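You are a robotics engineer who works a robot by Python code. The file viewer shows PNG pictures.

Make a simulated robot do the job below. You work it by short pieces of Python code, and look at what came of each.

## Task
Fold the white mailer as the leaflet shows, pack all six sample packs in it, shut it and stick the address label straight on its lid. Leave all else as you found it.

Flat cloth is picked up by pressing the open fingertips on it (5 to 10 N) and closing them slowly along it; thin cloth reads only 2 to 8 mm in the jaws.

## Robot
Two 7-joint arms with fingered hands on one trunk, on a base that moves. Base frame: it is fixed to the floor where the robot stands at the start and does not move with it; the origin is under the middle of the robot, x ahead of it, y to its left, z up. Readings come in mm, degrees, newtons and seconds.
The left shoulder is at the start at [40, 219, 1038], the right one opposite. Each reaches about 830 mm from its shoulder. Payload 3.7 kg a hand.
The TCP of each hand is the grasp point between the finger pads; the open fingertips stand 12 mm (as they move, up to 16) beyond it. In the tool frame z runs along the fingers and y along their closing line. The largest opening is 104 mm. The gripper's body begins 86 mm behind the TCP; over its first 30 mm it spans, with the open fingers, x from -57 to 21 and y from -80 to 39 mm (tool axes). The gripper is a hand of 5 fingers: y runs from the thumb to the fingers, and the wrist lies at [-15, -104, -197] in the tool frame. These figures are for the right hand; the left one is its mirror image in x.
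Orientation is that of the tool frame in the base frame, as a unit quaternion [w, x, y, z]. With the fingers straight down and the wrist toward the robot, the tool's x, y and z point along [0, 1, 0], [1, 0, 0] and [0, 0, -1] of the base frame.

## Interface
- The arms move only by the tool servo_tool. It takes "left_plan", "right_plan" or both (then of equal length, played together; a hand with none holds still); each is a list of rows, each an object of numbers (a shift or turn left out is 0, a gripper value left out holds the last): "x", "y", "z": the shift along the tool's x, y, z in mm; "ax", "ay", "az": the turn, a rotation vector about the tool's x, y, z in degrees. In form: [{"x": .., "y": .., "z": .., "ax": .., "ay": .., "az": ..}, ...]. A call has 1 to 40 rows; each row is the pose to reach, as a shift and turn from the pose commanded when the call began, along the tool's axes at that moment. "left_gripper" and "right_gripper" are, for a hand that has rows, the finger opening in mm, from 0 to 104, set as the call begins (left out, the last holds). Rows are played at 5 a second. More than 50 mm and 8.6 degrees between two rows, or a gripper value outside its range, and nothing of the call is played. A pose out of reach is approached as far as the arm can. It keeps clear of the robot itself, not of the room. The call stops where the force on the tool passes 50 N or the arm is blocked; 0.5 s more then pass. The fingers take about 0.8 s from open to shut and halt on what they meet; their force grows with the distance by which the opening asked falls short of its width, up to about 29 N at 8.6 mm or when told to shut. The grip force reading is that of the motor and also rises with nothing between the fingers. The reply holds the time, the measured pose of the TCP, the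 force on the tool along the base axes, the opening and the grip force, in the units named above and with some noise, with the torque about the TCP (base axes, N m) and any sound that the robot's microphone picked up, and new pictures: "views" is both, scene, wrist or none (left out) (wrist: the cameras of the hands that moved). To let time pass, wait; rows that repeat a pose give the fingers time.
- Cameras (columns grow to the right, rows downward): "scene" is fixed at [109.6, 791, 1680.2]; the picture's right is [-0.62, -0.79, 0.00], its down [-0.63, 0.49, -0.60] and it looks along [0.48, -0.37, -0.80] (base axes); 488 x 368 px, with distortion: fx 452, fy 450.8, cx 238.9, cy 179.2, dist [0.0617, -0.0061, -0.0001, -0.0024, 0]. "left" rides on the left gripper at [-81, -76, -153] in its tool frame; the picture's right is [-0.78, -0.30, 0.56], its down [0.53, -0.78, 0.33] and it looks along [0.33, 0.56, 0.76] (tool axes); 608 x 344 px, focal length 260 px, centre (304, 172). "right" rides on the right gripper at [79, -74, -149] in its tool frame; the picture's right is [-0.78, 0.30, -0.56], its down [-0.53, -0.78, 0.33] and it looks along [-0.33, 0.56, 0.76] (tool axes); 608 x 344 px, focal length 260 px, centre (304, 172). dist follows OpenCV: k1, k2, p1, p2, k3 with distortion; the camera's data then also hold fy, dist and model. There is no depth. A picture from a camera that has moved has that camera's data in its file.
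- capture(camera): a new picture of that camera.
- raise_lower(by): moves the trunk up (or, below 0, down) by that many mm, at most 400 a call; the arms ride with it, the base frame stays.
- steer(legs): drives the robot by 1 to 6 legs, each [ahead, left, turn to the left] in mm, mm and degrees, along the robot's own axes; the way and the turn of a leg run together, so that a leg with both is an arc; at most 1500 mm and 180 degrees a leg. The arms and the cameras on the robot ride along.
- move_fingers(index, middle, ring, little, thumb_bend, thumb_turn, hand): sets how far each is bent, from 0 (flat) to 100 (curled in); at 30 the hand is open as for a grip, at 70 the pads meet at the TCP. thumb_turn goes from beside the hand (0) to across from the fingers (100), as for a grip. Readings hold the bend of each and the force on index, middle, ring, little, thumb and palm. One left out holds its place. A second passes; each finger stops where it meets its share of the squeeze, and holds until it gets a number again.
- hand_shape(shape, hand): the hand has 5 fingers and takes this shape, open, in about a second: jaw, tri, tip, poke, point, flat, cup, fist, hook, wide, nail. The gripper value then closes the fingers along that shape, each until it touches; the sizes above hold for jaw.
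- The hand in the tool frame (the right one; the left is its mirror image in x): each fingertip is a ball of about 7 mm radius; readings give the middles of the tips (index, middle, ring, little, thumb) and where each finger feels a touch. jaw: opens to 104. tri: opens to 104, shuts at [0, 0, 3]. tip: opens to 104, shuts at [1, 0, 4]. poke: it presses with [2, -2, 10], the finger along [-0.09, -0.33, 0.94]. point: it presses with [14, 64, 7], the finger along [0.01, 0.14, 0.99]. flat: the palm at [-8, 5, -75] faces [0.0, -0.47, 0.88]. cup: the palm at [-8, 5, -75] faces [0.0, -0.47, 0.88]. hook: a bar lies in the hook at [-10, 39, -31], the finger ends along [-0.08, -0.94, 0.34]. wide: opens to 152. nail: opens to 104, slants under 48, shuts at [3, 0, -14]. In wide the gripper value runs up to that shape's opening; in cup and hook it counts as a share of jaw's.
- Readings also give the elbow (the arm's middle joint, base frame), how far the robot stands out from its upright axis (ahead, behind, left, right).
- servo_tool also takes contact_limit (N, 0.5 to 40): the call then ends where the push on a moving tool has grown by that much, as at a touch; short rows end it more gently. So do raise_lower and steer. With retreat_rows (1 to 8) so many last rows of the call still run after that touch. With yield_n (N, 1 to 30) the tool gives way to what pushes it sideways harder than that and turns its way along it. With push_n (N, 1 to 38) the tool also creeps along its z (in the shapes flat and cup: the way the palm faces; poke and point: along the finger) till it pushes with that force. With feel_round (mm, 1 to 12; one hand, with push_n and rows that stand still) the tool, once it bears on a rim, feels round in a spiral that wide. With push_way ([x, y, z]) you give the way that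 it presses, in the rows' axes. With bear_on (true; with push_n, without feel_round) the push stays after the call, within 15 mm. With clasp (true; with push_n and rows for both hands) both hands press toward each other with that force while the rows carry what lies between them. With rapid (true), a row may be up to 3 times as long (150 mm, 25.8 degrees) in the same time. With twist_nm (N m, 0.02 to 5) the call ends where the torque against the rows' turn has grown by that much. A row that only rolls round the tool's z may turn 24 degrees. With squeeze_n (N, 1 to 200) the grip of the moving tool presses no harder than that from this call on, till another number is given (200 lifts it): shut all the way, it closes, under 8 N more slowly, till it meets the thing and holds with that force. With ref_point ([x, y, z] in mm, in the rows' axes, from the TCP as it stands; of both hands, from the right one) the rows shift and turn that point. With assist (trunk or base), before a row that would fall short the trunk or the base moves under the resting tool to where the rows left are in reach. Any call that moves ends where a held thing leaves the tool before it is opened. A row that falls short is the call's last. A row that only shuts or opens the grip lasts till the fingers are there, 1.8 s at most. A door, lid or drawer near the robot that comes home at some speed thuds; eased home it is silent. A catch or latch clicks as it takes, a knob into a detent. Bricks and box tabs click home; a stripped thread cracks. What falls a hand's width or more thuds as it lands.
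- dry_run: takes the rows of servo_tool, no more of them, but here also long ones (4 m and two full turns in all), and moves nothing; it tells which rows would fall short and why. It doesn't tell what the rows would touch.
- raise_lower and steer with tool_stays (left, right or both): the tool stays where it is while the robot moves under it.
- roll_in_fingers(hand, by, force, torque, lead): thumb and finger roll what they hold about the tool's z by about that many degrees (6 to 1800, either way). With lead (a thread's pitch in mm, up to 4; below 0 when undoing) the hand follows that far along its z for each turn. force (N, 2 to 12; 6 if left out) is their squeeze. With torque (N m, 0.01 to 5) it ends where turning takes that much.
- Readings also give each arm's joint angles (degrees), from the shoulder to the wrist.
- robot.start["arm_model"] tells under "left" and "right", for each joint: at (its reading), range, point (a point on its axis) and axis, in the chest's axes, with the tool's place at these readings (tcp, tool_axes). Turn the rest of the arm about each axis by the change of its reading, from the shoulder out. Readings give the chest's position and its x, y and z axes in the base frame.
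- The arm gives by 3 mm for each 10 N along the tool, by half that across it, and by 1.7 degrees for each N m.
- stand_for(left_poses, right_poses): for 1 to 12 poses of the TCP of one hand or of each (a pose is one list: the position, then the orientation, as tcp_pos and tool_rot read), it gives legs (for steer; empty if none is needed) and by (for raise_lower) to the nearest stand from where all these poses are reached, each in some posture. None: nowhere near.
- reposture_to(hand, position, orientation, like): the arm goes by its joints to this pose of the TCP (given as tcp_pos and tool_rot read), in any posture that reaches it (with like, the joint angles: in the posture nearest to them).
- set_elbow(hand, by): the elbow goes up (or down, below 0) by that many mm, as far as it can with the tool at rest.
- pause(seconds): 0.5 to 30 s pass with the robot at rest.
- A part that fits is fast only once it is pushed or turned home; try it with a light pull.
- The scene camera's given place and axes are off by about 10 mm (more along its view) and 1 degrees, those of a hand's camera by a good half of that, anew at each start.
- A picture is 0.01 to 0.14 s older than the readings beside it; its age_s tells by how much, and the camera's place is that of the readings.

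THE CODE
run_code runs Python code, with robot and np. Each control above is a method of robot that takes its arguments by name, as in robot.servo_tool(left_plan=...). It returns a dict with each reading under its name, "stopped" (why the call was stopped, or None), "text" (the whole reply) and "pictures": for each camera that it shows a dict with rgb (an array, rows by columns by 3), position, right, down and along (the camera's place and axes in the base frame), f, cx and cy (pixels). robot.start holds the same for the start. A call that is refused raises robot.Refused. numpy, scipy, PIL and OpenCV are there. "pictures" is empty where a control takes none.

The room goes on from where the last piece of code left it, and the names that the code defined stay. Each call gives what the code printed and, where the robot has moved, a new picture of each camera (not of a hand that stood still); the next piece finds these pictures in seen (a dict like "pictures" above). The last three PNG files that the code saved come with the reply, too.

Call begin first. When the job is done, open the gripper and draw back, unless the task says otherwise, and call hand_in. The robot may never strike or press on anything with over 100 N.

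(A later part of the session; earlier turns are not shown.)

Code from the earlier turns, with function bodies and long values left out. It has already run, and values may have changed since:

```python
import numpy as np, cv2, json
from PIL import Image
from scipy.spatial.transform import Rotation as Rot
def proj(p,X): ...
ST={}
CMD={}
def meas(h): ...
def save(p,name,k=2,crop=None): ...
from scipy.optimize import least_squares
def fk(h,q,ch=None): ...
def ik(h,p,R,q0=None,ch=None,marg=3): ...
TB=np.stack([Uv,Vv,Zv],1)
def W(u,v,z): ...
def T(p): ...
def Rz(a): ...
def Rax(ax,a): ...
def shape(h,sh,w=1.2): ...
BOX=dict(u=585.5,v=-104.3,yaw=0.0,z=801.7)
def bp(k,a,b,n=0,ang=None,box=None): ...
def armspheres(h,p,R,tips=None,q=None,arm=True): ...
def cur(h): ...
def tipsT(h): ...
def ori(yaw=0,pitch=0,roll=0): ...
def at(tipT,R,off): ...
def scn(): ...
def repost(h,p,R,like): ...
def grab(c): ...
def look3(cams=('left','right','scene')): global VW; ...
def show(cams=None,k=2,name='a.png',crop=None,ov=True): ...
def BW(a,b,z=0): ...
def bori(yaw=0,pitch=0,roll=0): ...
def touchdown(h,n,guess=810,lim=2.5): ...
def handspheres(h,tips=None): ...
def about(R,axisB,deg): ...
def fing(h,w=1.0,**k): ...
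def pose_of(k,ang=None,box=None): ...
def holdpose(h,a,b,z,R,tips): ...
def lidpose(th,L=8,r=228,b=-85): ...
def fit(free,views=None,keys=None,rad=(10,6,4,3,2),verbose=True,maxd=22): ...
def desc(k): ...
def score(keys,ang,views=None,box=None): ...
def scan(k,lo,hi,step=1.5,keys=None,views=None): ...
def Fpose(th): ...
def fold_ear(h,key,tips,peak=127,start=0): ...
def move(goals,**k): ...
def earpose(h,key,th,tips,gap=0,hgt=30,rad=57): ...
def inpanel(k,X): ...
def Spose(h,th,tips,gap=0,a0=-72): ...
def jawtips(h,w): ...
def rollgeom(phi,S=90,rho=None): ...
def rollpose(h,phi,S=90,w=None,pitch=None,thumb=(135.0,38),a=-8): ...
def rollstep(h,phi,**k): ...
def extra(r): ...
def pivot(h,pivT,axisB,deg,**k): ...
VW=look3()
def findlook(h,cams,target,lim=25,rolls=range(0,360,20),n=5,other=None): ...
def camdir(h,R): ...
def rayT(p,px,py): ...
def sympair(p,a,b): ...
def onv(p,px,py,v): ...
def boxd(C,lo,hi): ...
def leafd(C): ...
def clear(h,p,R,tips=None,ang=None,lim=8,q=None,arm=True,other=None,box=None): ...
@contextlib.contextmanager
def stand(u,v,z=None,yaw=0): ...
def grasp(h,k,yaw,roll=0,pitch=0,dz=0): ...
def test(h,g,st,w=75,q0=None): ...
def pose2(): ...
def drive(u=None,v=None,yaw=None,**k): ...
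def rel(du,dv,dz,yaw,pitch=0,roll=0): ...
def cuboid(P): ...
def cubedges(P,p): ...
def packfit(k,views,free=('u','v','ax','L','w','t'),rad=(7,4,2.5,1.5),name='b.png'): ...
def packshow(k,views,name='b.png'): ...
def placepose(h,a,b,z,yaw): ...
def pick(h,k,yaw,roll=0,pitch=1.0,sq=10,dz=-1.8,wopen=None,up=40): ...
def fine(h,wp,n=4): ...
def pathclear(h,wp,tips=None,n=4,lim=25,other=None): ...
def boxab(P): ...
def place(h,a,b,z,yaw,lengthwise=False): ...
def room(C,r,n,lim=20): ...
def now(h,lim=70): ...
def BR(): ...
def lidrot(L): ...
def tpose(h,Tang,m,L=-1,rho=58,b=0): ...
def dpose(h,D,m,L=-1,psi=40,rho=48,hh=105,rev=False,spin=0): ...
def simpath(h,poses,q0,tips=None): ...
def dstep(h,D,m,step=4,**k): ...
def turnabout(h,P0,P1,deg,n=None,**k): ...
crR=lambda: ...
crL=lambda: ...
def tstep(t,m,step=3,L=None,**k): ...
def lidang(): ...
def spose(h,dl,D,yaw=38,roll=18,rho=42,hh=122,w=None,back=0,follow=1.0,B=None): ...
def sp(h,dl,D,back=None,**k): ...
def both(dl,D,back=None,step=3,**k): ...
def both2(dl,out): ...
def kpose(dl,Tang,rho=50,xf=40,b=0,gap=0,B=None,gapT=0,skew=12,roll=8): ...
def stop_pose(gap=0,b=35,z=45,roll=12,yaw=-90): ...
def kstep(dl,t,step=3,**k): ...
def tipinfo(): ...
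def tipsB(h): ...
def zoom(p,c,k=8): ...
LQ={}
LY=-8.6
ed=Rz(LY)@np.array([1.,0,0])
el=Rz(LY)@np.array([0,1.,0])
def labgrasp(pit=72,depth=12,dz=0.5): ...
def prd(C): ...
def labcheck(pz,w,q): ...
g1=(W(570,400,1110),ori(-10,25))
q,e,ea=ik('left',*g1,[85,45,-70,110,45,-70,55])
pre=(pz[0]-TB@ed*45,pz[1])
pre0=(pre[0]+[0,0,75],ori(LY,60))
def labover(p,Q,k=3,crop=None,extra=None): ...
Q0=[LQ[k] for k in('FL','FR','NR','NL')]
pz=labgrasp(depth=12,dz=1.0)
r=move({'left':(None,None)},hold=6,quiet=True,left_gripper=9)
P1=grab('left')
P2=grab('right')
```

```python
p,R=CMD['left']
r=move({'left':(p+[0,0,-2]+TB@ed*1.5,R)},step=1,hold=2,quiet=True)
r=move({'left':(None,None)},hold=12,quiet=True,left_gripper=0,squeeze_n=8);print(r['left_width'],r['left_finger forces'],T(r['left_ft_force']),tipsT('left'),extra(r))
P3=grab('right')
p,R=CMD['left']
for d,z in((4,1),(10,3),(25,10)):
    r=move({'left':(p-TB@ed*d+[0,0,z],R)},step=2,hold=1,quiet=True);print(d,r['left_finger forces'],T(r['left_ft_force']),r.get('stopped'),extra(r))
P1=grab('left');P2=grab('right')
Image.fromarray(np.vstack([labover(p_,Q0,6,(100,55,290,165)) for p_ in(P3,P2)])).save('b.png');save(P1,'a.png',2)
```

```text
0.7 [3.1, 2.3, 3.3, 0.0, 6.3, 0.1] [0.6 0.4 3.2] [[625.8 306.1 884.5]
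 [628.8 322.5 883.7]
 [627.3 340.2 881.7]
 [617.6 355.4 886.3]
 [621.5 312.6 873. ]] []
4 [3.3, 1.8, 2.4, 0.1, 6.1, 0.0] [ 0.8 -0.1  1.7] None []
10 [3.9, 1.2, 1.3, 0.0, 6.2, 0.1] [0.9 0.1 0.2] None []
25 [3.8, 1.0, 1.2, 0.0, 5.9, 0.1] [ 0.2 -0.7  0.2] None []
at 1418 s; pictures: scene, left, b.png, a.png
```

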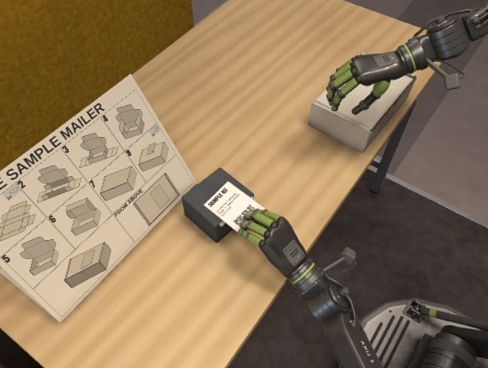

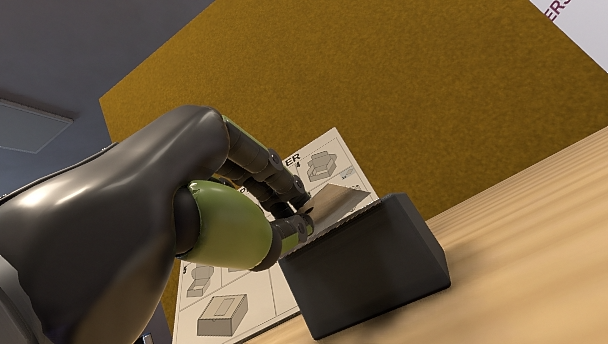

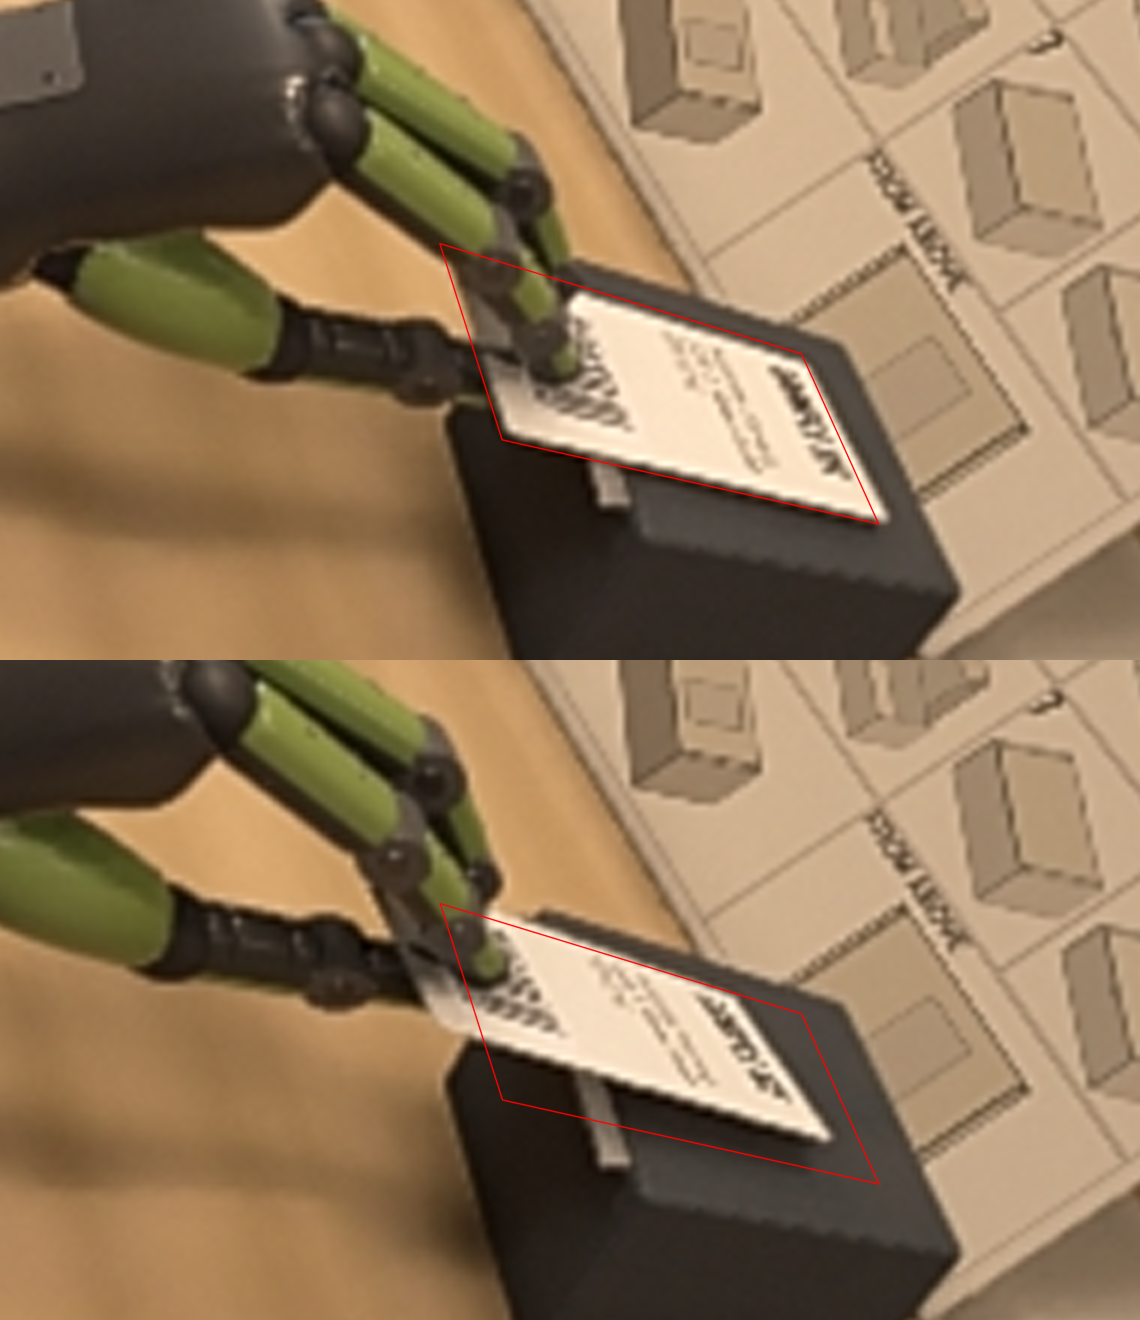

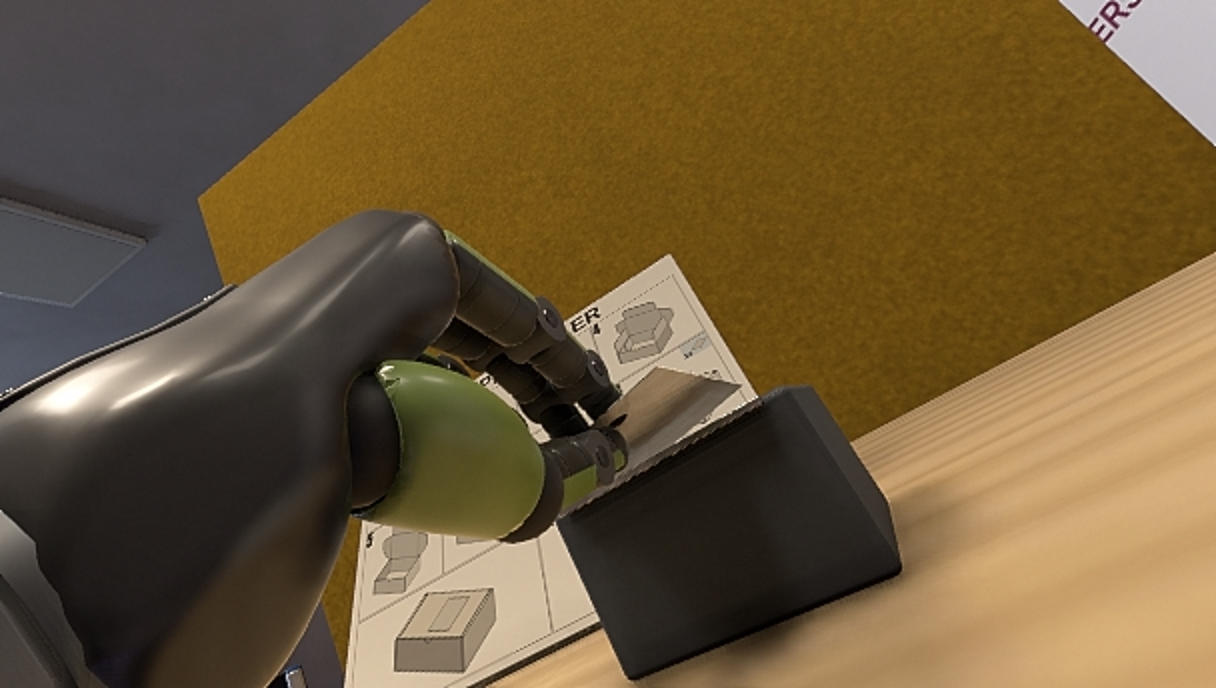

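```python
p,R=CMD['left']
r=move({'left':[(p-TB@ed*15+[0,0,35],R),(p-TB@ed*15+[0,0,70]+W(0,-90,0),R)]},step=8,hold=3,quiet=True);print(r['left_finger forces'],r.get('stopped'))
look3()
LL,LW=114.3,76.2
def labQ(x):  # x: centre(3), yaw, pitch(far end down +), roll
    Rm=Rz(x[3])@Rax([0,1,0],x[4])@Rax([1,0,0],x[5])
    return np.array([x[:3]+Rm@np.array([a*LL/2,b*LW/2,0]) for a,b in((1,1),(1,-1),(-1,-1),(-1,1))])
pin=tipsT('left')[4]+[0,0,5];x0=np.r_[pin+ed*46+el*4,LY,0,0]
def crop_about(p,Q,m=25):
    uv=proj(p,np.array(Q)@TB.T);H,Wd=p['rgb'].shape[:2]
    return (int(max(0,uv[:,0].min()-m)),int(max(0,uv[:,1].min()-m)),int(min(Wd,uv[:,0].max()+m)),int(min(H,uv[:,1].max()+m)))
for c,nm in zip(('left','right','scene'),'abc'):
    cr=crop_about(VW[c],labQ(x0));print(c,cr);Image.fromarray(zoom(VW[c],cr,max(4,min(10,1100//(cr[2]-cr[0]))))).save(nm+'.png')
```

```text
[4.2, 0.6, 1.4, 0.1, 6.2, 0.0] None
left (222, 166, 399, 273)
right (164, 58, 304, 168)
scene (207, 113, 323, 213)
at 1423 s; pictures: scene, left, a.png, b.png, c.png
```

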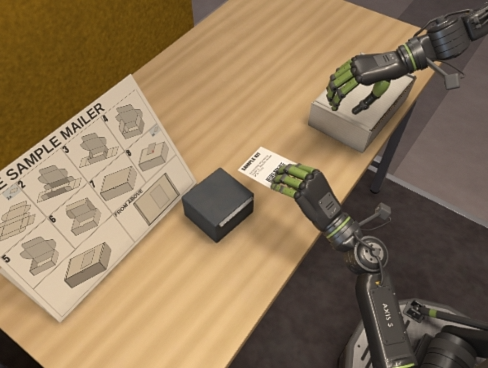

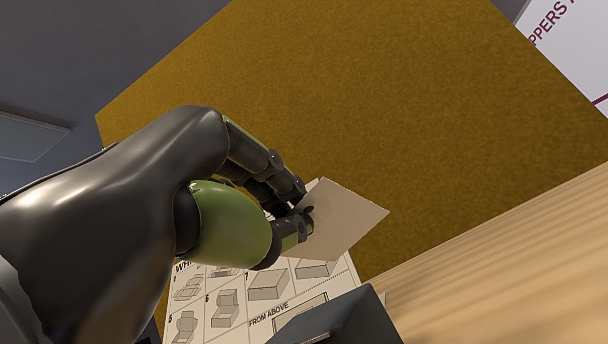

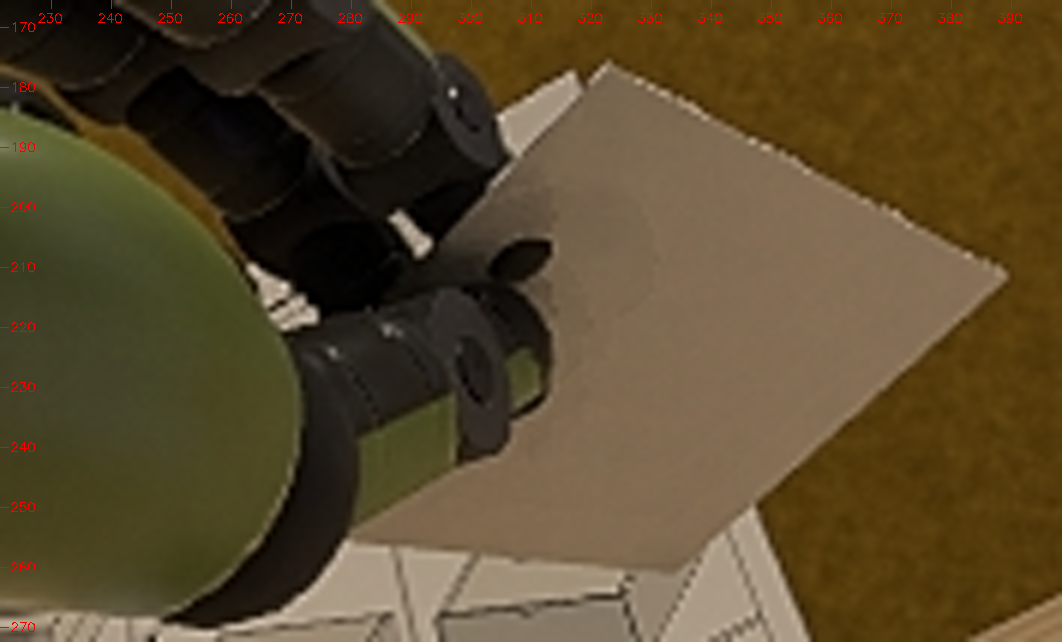

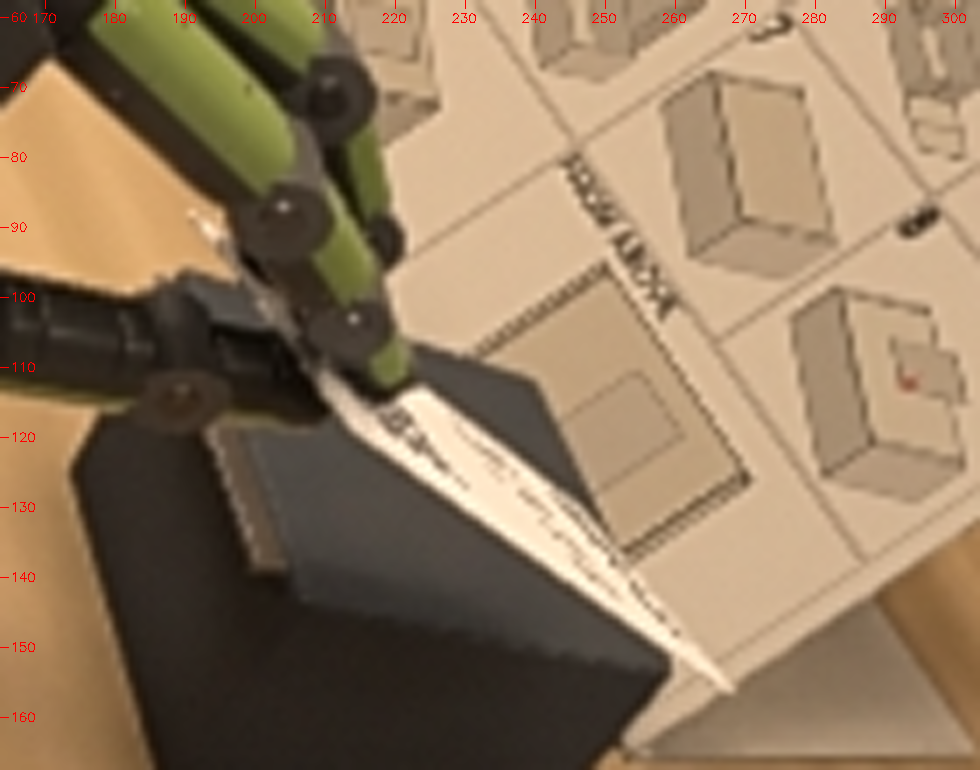

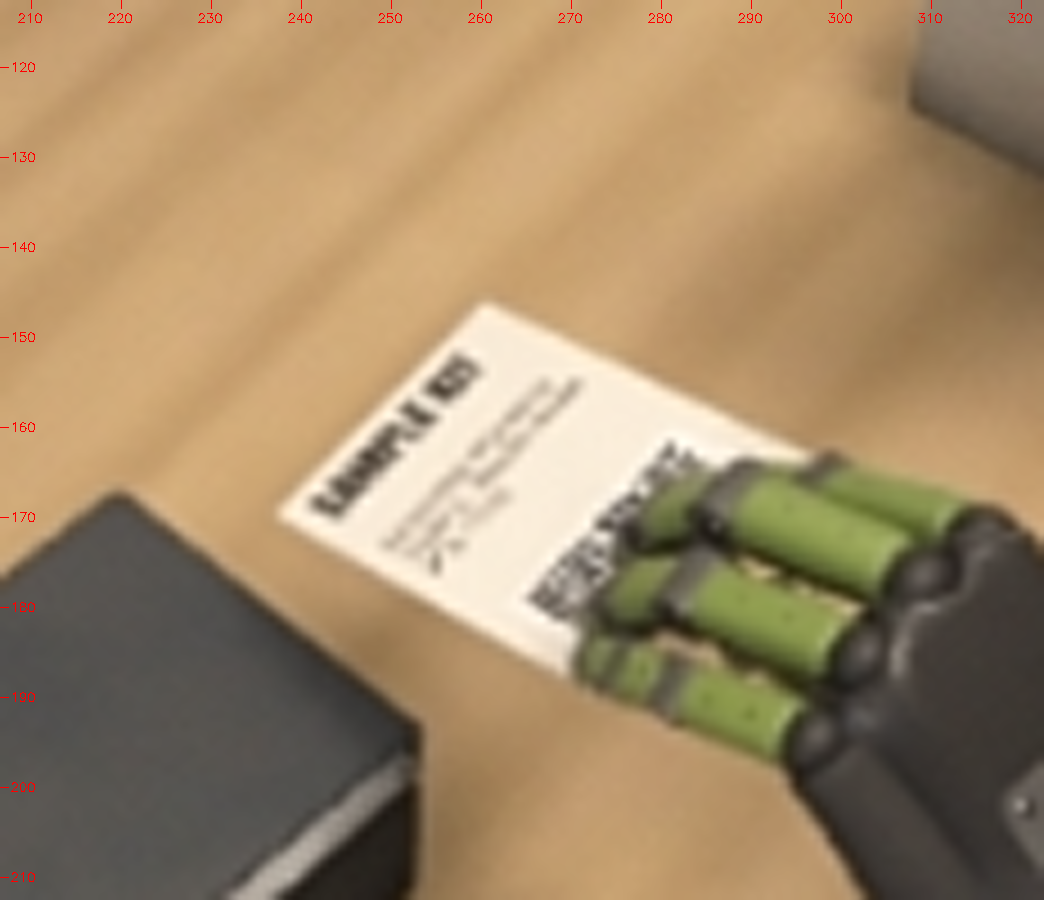

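```python
IDX={'FL':0,'FR':1,'NR':2,'NL':3}
def labfit(obs,x0):
    def f(x):
        Q=labQ(x);return np.concatenate([proj(p,TB@Q[IDX[k]])[0]-np.array(uv) for p,k,uv in obs])
    r=least_squares(f,x0,loss='soft_l1');print('label',r.x.round(1),'res',r.fun.round(1));return r.x
ob=[(VW['left'],'NR',(323,175.7)),(VW['left'],'FR',(389.7,211.3)),(VW['left'],'FL',(334.7,261)),(VW['right'],'FR',(269,156.7)),(VW['right'],'NL',(190.5,87.5)),(VW['right'],'NR',(213.3,119.3)),(VW['scene'],'FL',(237,169.8)),(VW['scene'],'FR',(260.3,145.7))]
xl=labfit(ob,x0)
def labR(x): return Rz(x[3])@Rax([0,1,0],x[4])@Rax([1,0,0],x[5])
p,R=meas('left');LIN=(R.T@(TB@xl[:3]-p),R.T@TB@labR(xl));print(LIN[0].round(1),LIN[1].round(2))
print('tips in label frame',((tipsT('left')-xl[:3])@labR(xl)).round(1))
```

```text
label [627.6 226.1 944.1 -12.4  19.6 -14.1] res [ 1.2  0.1  0.6 -0.2  0.4  0.3  0.2 -0.6 -0.7 -2.3 -0.2 -4.2 -0.6 -0.2 -0.7 -0.1]
[ 2.9 -1.4 47.8] [[-0.1  1.   0.2]
 [-0.  -0.2  1. ]
 [ 1.   0.1  0.1]]
tips in label frame [[-43.  -13.3   4. ]
 [-44.7   5.1   3.8]
 [-49.   21.7   3. ]
 [-62.   33.8   9.7]
 [-45.5  -4.   -8.5]]
at 1423 s; pictures: none, as the robot has not moved
```

```python
p,R=CMD['left'];r=move({'left':(p+[0,0,35],R)},step=10,quiet=True)
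with stand(70,-320): print([clear(h,*CMD[h],lim=30,q=np.array(ST[h+'_joint angles'])) for h in CMD])
drive(70,-320,0);print(ST['left_finger forces'])
def lid2T(a,b,n=0):  # point on the lid's outer face; a from the lid's middle (back +)
    return bp('L',243-a,b,-1.35-n)
def labpose(tilt,n=0,da=0,db=0,dyaw=0):
    far=lid2T(LL/2+da,-19.7+db,n+0.3);Rl=Rz(BOX['yaw']+dyaw)@Rax([0,1,0],tilt);c=far-Rl@np.array([LL/2,0,0])
    R=TB@Rl@LIN[1].T;return (TB@c-R@LIN[0],R)
tl_=np.array(ST['left_fingertips'])
for tilt in(13,16,19):
    pz=labpose(tilt);q,e,ea=ik('left',*pz);print(tilt,np.round(q),round(e),clear('left',*pz,tl_,q=q,lim=15))
wz=pathclear('left',[labpose(17,45)],tl_,lim=15,other=cur('right'))
if not wz:
    r=move({'left':labpose(17,45)},step=8,astep=3);
    look3();fit(['u','v','yaw'],keys=['base','F','Sl','Sr','Rl','Rr','L']);show(ov=True)
```

```text
[{}, {}]
drive [  70.9 -315.     0.1] z 1133.0 None []
[4.5, 0.5, 1.2, 0.1, 6.3, 0.0]
13 [  7.  32. -51. 113. -98. -51.  97.] 0 {'F': (-6.4, 'thumb2'), 'L': (-1.9, 'thumb2'), 'T': (-1.7, 'thumb2')}
16 [  5.  31. -48. 116. -92. -47.  91.] 0 {'F': (-0.2, 'thumb2'), 'L': (5.1, 'thumb2'), 'T': (5.3, 'thumb2')}
19 [  3.  30. -44. 119. -86. -44.  84.] 0 {'F': (6.3, 'thumb1'), 'L': (12.1, 'thumb2'), 'T': (12.4, 'thumb2')}
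left [  2.  28. -40. 125. -81. -40.  76.] elbow [137.3  39.6 848.9] {}
left: p=[581.8, -46.9, 960.3] F=[-0.2, 0.6, -0.3] w=0.0 ff=[4.0, 0.6, 1.3, 0.0, 5.9, 0.0]
  >left joints allow a turn about the tool's z of: [270.0, -70.0]
{'u': 588.2, 'v': -185.3, 'yaw': -1.8} med 0.5 n 668
at 1429 s; pictures: scene, right, left
```

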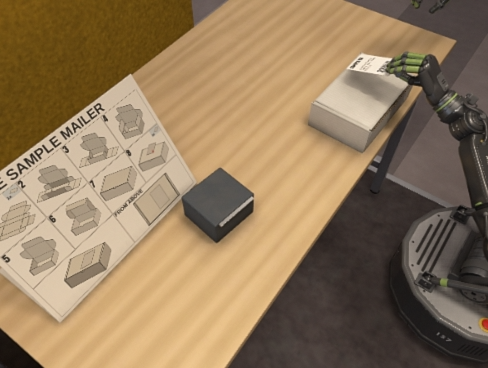

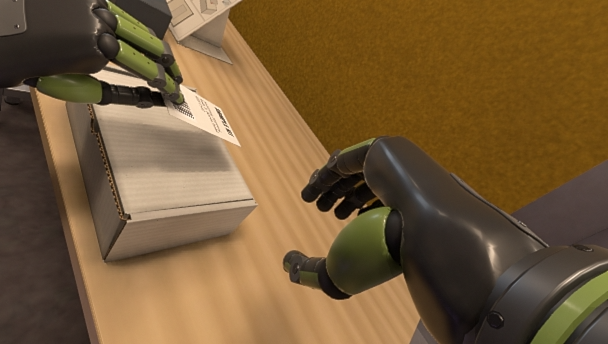

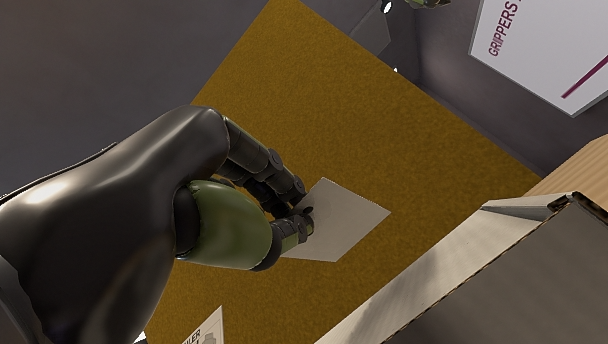

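```python
for tilt in(17,19): print(clear('left',*labpose(tilt),tl_,lim=45))
C,rr,nn=armspheres('left',*labpose(18),tl_);m=nn=='cam';print('cam',C[m][[0,3]].round(),'table gap',(boxd(C,(483,-650,770),(1200,750,800))-rr).min())
shape('right','poke',2.0);tp=np.array(ST['right_fingertips']);print(tp)
gr=(BW(75,-110,175),bori(65,12));wz=pathclear('right',[gr],tp,lim=20,other=cur('left'))
if not wz:
    r=move({'right':gr},step=20);print(ST['right_joint angles'])
    look3();save(VW['right'],'a.png',2.2)
```

```text
{'F': (2.1, 'thumb1'), 'L': (7.5, 'thumb2'), 'T': (7.7, 'thumb2')}
{'F': (6.3, 'thumb1'), 'L': (12.1, 'thumb2'), 'T': (12.4, 'thumb2')}
cam [[ 374. -276.  871.]
 [ 352. -279.  863.]] table gap 85.40429882459568
[[  2.   -0.9   3.3]
 [ -8.7  -3.9 -47.2]
 [-25.1  -6.4 -54.7]
 [-36.4  -8.4 -62.9]
 [  6.6  -2.5 -41.2]]
right [  98.   23. -101.   74.  116.  -38.  -22.] elbow [ 406.6 -643.5 1171.7] {}
right: p=[717.5, -99.6, 977.1] F=[0.1, -0.5, 0.1] w=0.0 ff=[0.0, 0.0, 0.1, 0.0, 0.0, 0.1]
  >right joints allow a turn about the tool's z of: [10.0, -50.0]
[121.8, 8.6, -146.4, 74.8, 19.1, 25.3, 105.6]
at 1435 s; pictures: scene, right, a.png
```

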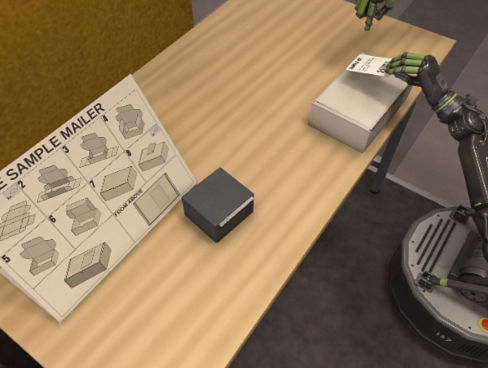

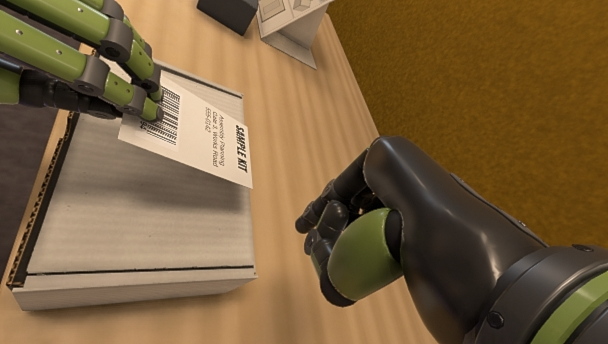

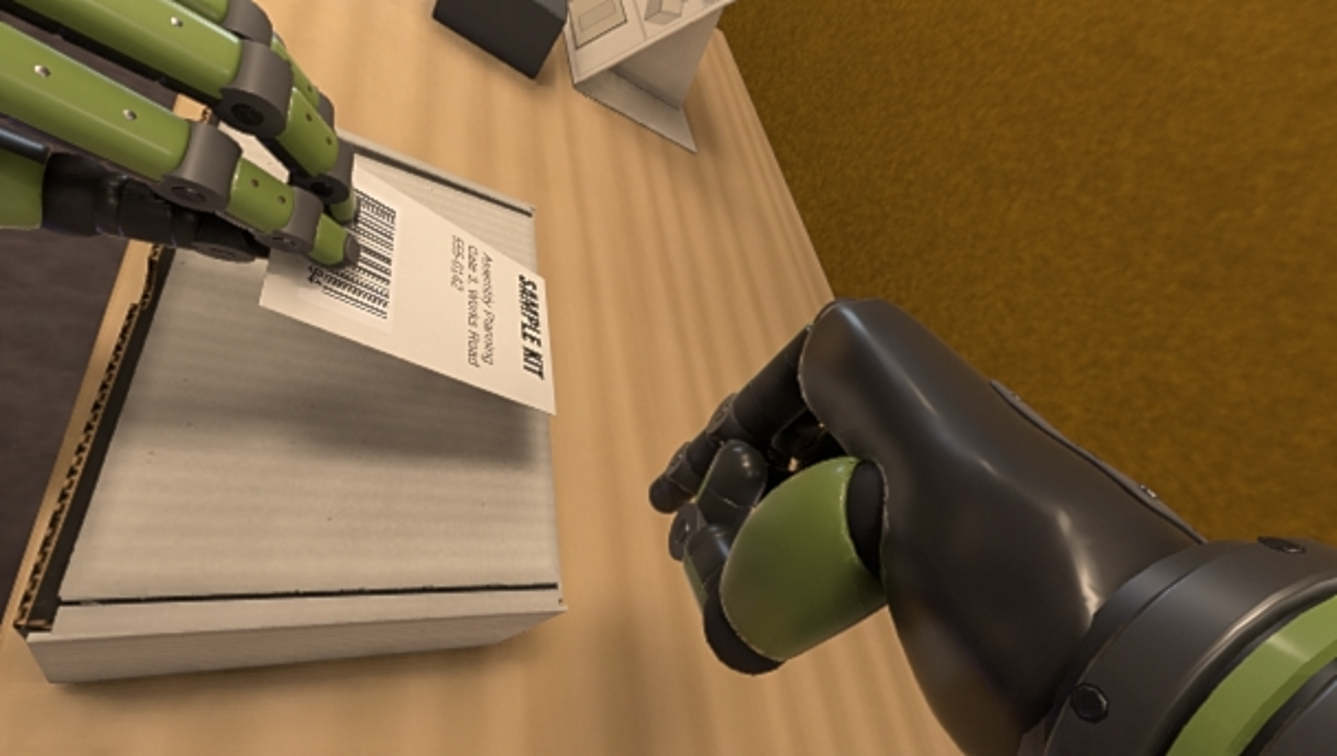

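```python
def edgefit(Qfun,x0,views,edges,rad=(4,2.5,1.5),prior=0.02,show_=False):
    """views: list of pictures; edges[view]: list of (i,j,t0,t1)"""
    x=np.array(x0,float);G=[cv2.GaussianBlur(p['rgb'].astype(np.float32),(0,0),0.6) for p in views]
    for rd in rad:
      for it in range(2):
        Q=Qfun(x);M=[]
        for p,g,E in zip(views,G,edges):
            for i,j,t0,t1 in E:
                ts=np.linspace(t0,t1,14);uv=proj(p,(Q[i]+ts[:,None]*(Q[j]-Q[i]))@TB.T);d=uv[-1]-uv[0];n=np.array([-d[1],d[0]])/np.linalg.norm(d)
                ss=np.arange(-rd-.5,rd+.51,.125);P=uv[:,None]+ss[None,:,None]*n
                val=cv2.remap(g,P[...,0].astype(np.float32),P[...,1].astype(np.float32),cv2.INTER_CUBIC)
                gr=np.linalg.norm(val[:,8:]-val[:,:-8],axis=2)*np.exp(-.5*(ss[4:-4]/(1.3*rd))**2);M.append((p,i,j,ts,P[np.arange(len(ts)),gr.argmax(1)+4],n))
        def f(x):
            Q=Qfun(x);return np.concatenate([(x-x0)*prior]+[(proj(p,(Q[i]+ts[:,None]*(Q[j]-Q[i]))@TB.T)-P)@n for p,i,j,ts,P,n in M])
        r=least_squares(f,x,loss='cauchy',f_scale=.6);x=r.x
    print(x.round(1),'med',np.median(abs(r.fun)).round(2));return x
def labnow():
    p,R=meas('left');Rl=TB.T@R@LIN[1];c=TB.T@(p+R@LIN[0]);e=Rot.from_matrix(Rl).as_euler('ZYX',degrees=True);return np.r_[c,e]
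xp=labnow();print('predicted',xp.round(1))
xl=edgefit(labQ,xp,[VW['right'],VW['left'],VW['scene']],[[(0,1,.1,.9),(1,2,.1,.9),(0,3,.1,.7),(2,3,.03,.2)],[(0,1,.1,.9),(1,2,.1,.9),(0,3,.1,.5),(2,3,.03,.2)],[(0,1,.1,.9),(1,2,.1,.6),(0,3,.1,.6)]],rad=(6,4,2.5,1.5))
def lidQ(x):
    Rm=Rz(x[3])@Rax([0,1,0],x[4]);return np.array([x[:3]+Rm@np.array([a*80,b*115.5,0]) for a,b in((1,1),(1,-1),(-1,-1),(-1,1))])
xd0=np.r_[lid2T(0,0),BOX['yaw'],-1.8];print('lid model',xd0.round(1))
Image.fromarray(np.vstack([labover(VW['right'],labQ(xl),4,(0,40,290,310)),])).save('a.png')
Image.fromarray(labover(VW['right'],lidQ(xd0),4,(0,40,290,310))).save('b.png')
```

```text
predicted [ 592.6 -202.7  948.8   -2.1   16.8   -0.4]
[ 592.6 -202.9  949.4   -2.5   17.8   -1.9] med 0.39
lid model [ 590.2 -185.4  882.6   -1.8   -1.8]
at 1435 s; pictures: a.png, b.png
```

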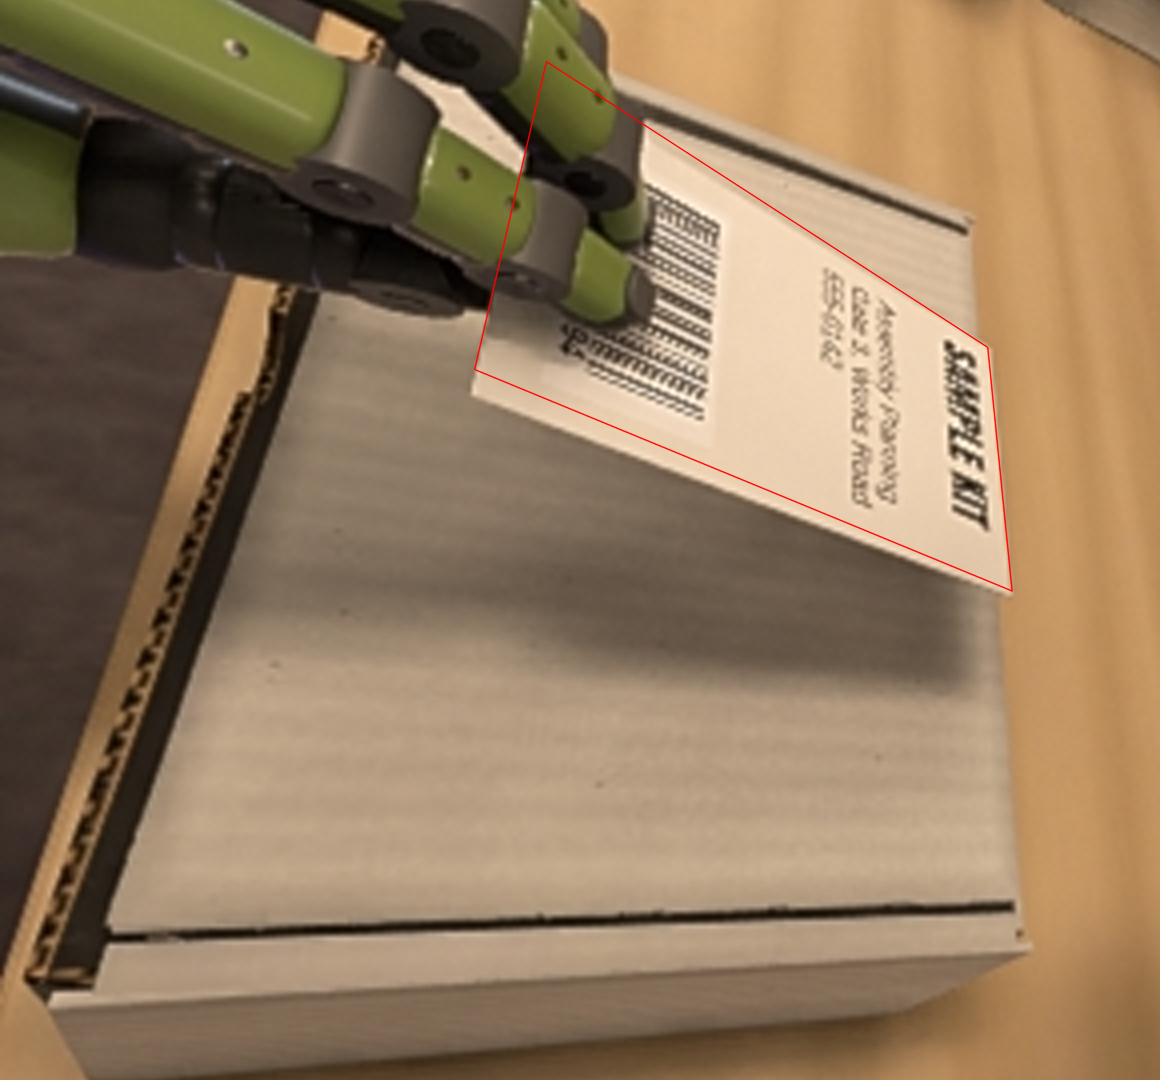

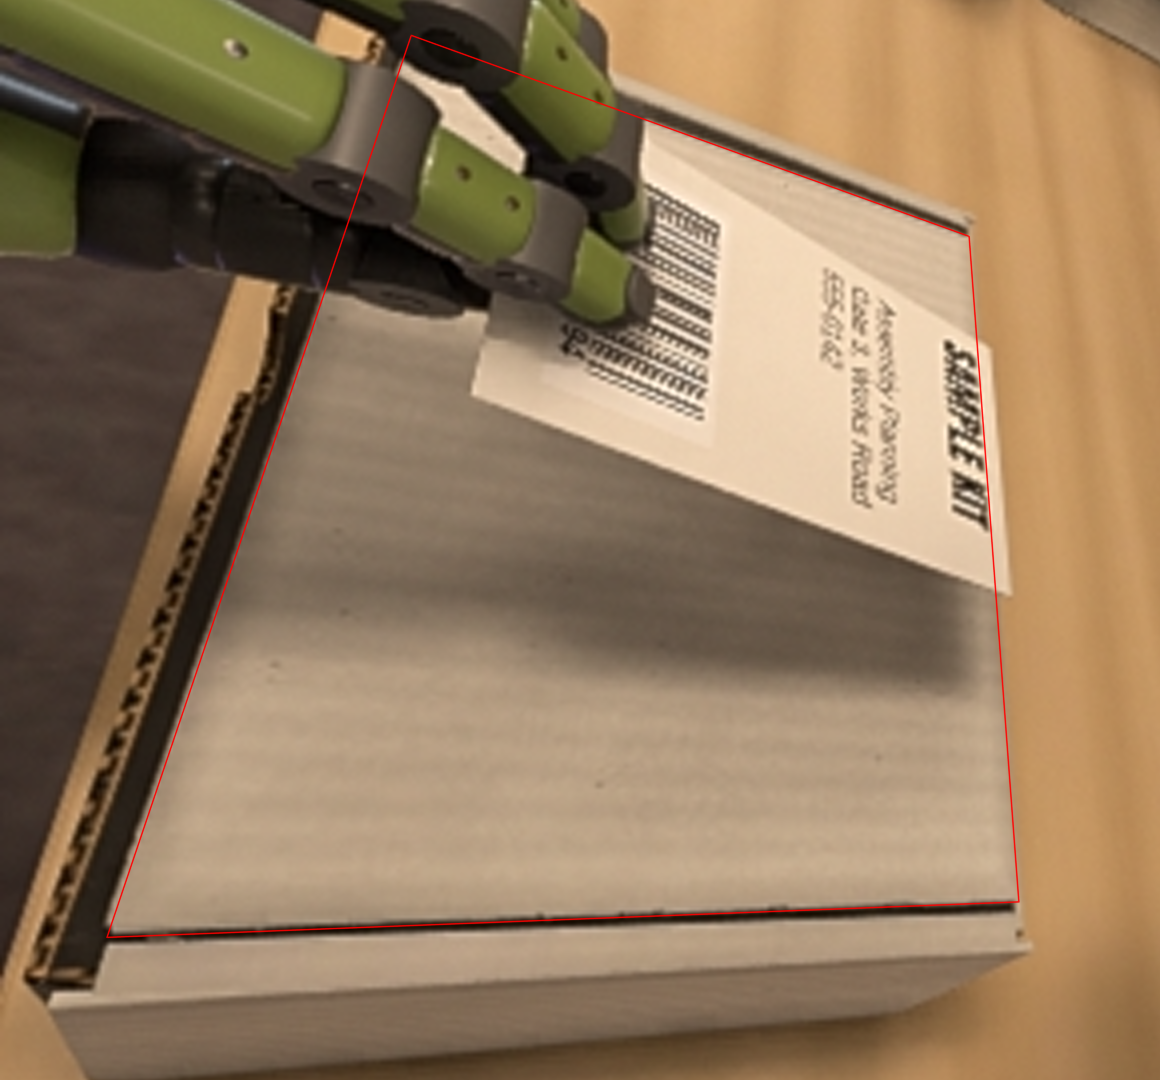

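```python
ER=[(0,1,.1,.9),(1,2,.05,.95),(0,3,.05,.65),(2,3,.02,.18)];EL=[(0,1,.1,.9),(1,2,.1,.9),(0,3,.1,.5),(2,3,.03,.2)];ES_=[(0,1,.1,.9),(1,2,.1,.6),(0,3,.1,.6)]
xi=labfit([(VW['right'],'FL',(247.3,86.8+40)),(VW['right'],'FR',(252.5,188.3)),(VW['right'],'NR',(117.3,138.2)),(VW['left'],'NR',(323,175.7)),(VW['left'],'FR',(391,211.5)),(VW['left'],'FL',(335,262))],xl)
xr=edgefit(labQ,xi,[VW['right']],[ER],rad=(3,2,1.2),prior=0.1)
xrs=edgefit(labQ,xi,[VW['right'],VW['scene']],[ER,ES_],rad=(3,2,1.2),prior=0.05)
xll=edgefit(labQ,xi,[VW['left']],[EL],rad=(4,2,1.2),prior=0.1)
xd=edgefit(lidQ,xd0,[VW['right']],[[(0,1,.05,.12),(0,1,.7,.95),(1,2,.05,.95),(2,3,.05,.4),(0,3,.05,.5)]],rad=(2,1.2),prior=0.3)
Image.fromarray(labover(VW['right'],labQ(xr),5,(90,40,290,210))).save('a.png')
Image.fromarray(labover(VW['left'],labQ(xr),6,(240,160,410,280))).save('b.png')
```

```text
label [ 592.6 -203.8  949.    -1.9   17.1   -0.5] res [-0.2 -0.8  0.1 -0.4 -0.1 -2.6  3.2 -0.1  0.2  0.1  1.1 -0.3]
[ 593.  -204.   947.3   -1.7   16.7   -0.1] med 0.08
[ 593.5 -202.5  945.5   -2.    16.     0. ] med 0.1
[ 589.5 -202.9  949.6   -1.9   17.2   -0.5] med 0.08
[ 590.  -185.1  883.2   -1.9   -1.6] med 0.08
at 1435 s; pictures: a.png, b.png
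```

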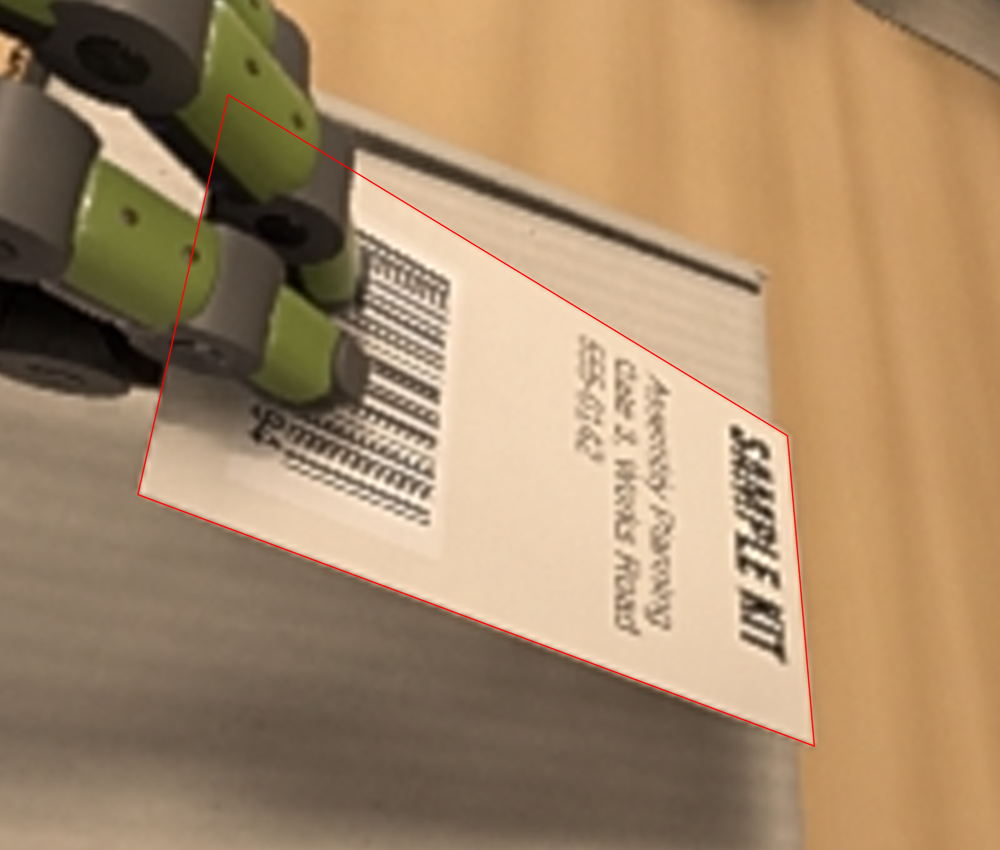

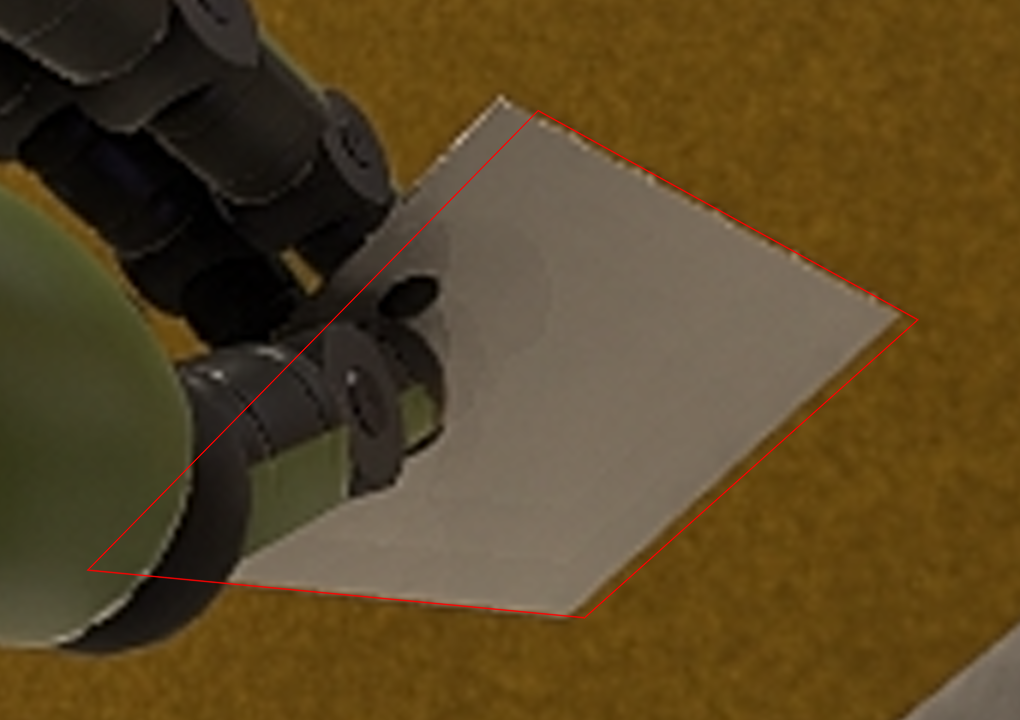

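```python
p,R=meas('left');LIN=(R.T@(TB@xr[:3]-p),R.T@TB@labR(xr));BOX.update(u=588.0,v=-185.0,yaw=-1.9,z=802.2)
gs=(W(560,-560,1100),ori(60,5));r=move({'right':gs},step=25);print(ST['right_joint angles'])
if ST['right_joint angles'][2]<-100 or ST['right_joint angles'][5]>-20: repost('right',*gs,[90,60,-60,100,110,-70,-10])
def pokepose(a,b,n,yaw=65,pit=12,roll=0): return at(lid2T(a,b,n+7),bori(yaw,pit,roll),tp[0])
wp=[(BW(75,-110,175),bori(65,12)),pokepose(48,-19.7,30),pokepose(48,-19.7,0)]
ol=armspheres('left',*labpose(17),tl_,ik('left',*labpose(17))[0])
wz=pathclear('right',wp,tp,lim=15,other=ol);print(labnow().round(1),ST['left_finger forces'])
```

```text
right: p=[694.4, -381.8, 1100.3] F=[-0.5, -0.5, 0.2] w=0.0 ff=[0.0, 0.0, 0.0, 0.1, 0.0, 0.1]
  >right joints allow a turn about the tool's z of: [20.0, -90.0]
[139.6, 56.0, -131.0, 91.7, -38.7, 57.8, 139.3]
right: p=[694.0, -382.0, 1098.8] F=[0.3, -0.3, -0.7] w=0.0 ff=[0.0, 0.0, 0.0, 0.0, 0.0, 0.1]
[92.7, 59.4, -63.6, 91.8, 110.1, -80.1, -23.4]
right [ 77.  12. -80.  71.  81. -44.  -7.] elbow [ 416.  -579.5 1059.6] {'L': (0.6, 'index3')}
[ 591.8 -204.8  946.2   -1.4   16.8   -0. ] [4.4, 1.1, 1.0, 0.0, 6.4, 0.1]
at 1443 s; pictures: scene, right
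```

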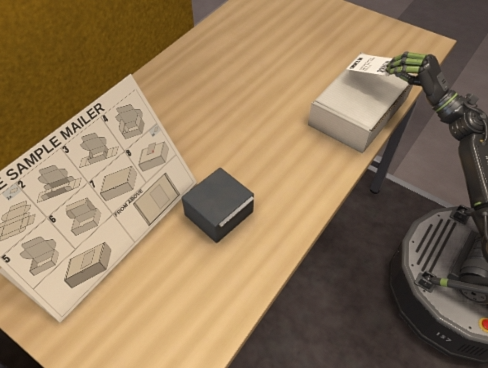

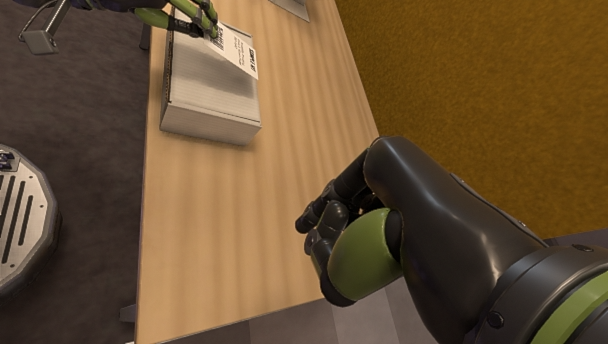

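```python
r=move({'right':(BW(75,-110,175),bori(65,12))},step=20,quiet=True)
TILT=18.5
r=move({'left':labpose(TILT,8,da=-1.5)},step=4,astep=2,hold=3,quiet=True,contact_limit=3);print(r.get('stopped'),r['left_finger forces'],T(r['left_ft_force']))
ELID=[(0,1,.05,.15),(0,1,.7,.95),(1,2,.05,.95),(2,3,.05,.3),(0,3,.05,.4)]
def labrel(name='a.png',x0=None,E=None,prior=0.1):
    global xr,xd
    p=grab('right');VW['right']=p
    xr=edgefit(labQ,labnow() if x0 is None else x0,[p],[E or ER],rad=(4,2.5,1.5,1.2),prior=prior)
    xd=edgefit(lidQ,np.r_[lid2T(0,0),BOX['yaw'],-1.7],[p],[ELID],rad=(3,2,1.2),prior=0.3)
    Rd_=Rz(xd[3])@Rax([0,1,0],xd[4]);Q=(labQ(xr)-xd[:3])@Rd_
    print('corners in lid frame FL FR NR NL',Q.round(1).tolist(),'yaw diff',round(xr[3]-xd[3],2))
    im=labover(p,labQ(xr),4);uv=(proj(p,lidQ(xd)@TB.T)+.5)*4-.5;cv2.polylines(im,[np.round(uv*8).astype(np.int32)],True,(0,200,255),1,cv2.LINE_AA,3)
    cr=crop_about(p,lidQ(xd),15);Image.fromarray(im[cr[1]*4:cr[3]*4,cr[0]*4:cr[2]*4]).save(name);return Q
Q=labrel()
```

```text
None [4.0, 1.3, 0.8, 0.1, 6.3, 0.1] [-0.3  0.2 -0.4]
[ 590.8 -202.   909.6   -0.1   21.8    2.3] med 0.14
[ 590.6 -184.5  881.1   -1.9   -1.4] med 0.08
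corners in lid frame FL FR NR NL [[53.4, 22.2, 7.4], [54.5, -53.9, 4.5], [-50.5, -57.1, 49.5], [-51.6, 19.0, 52.4]] yaw diff 1.73
at 1449 s; pictures: scene, right, left, a.png
```

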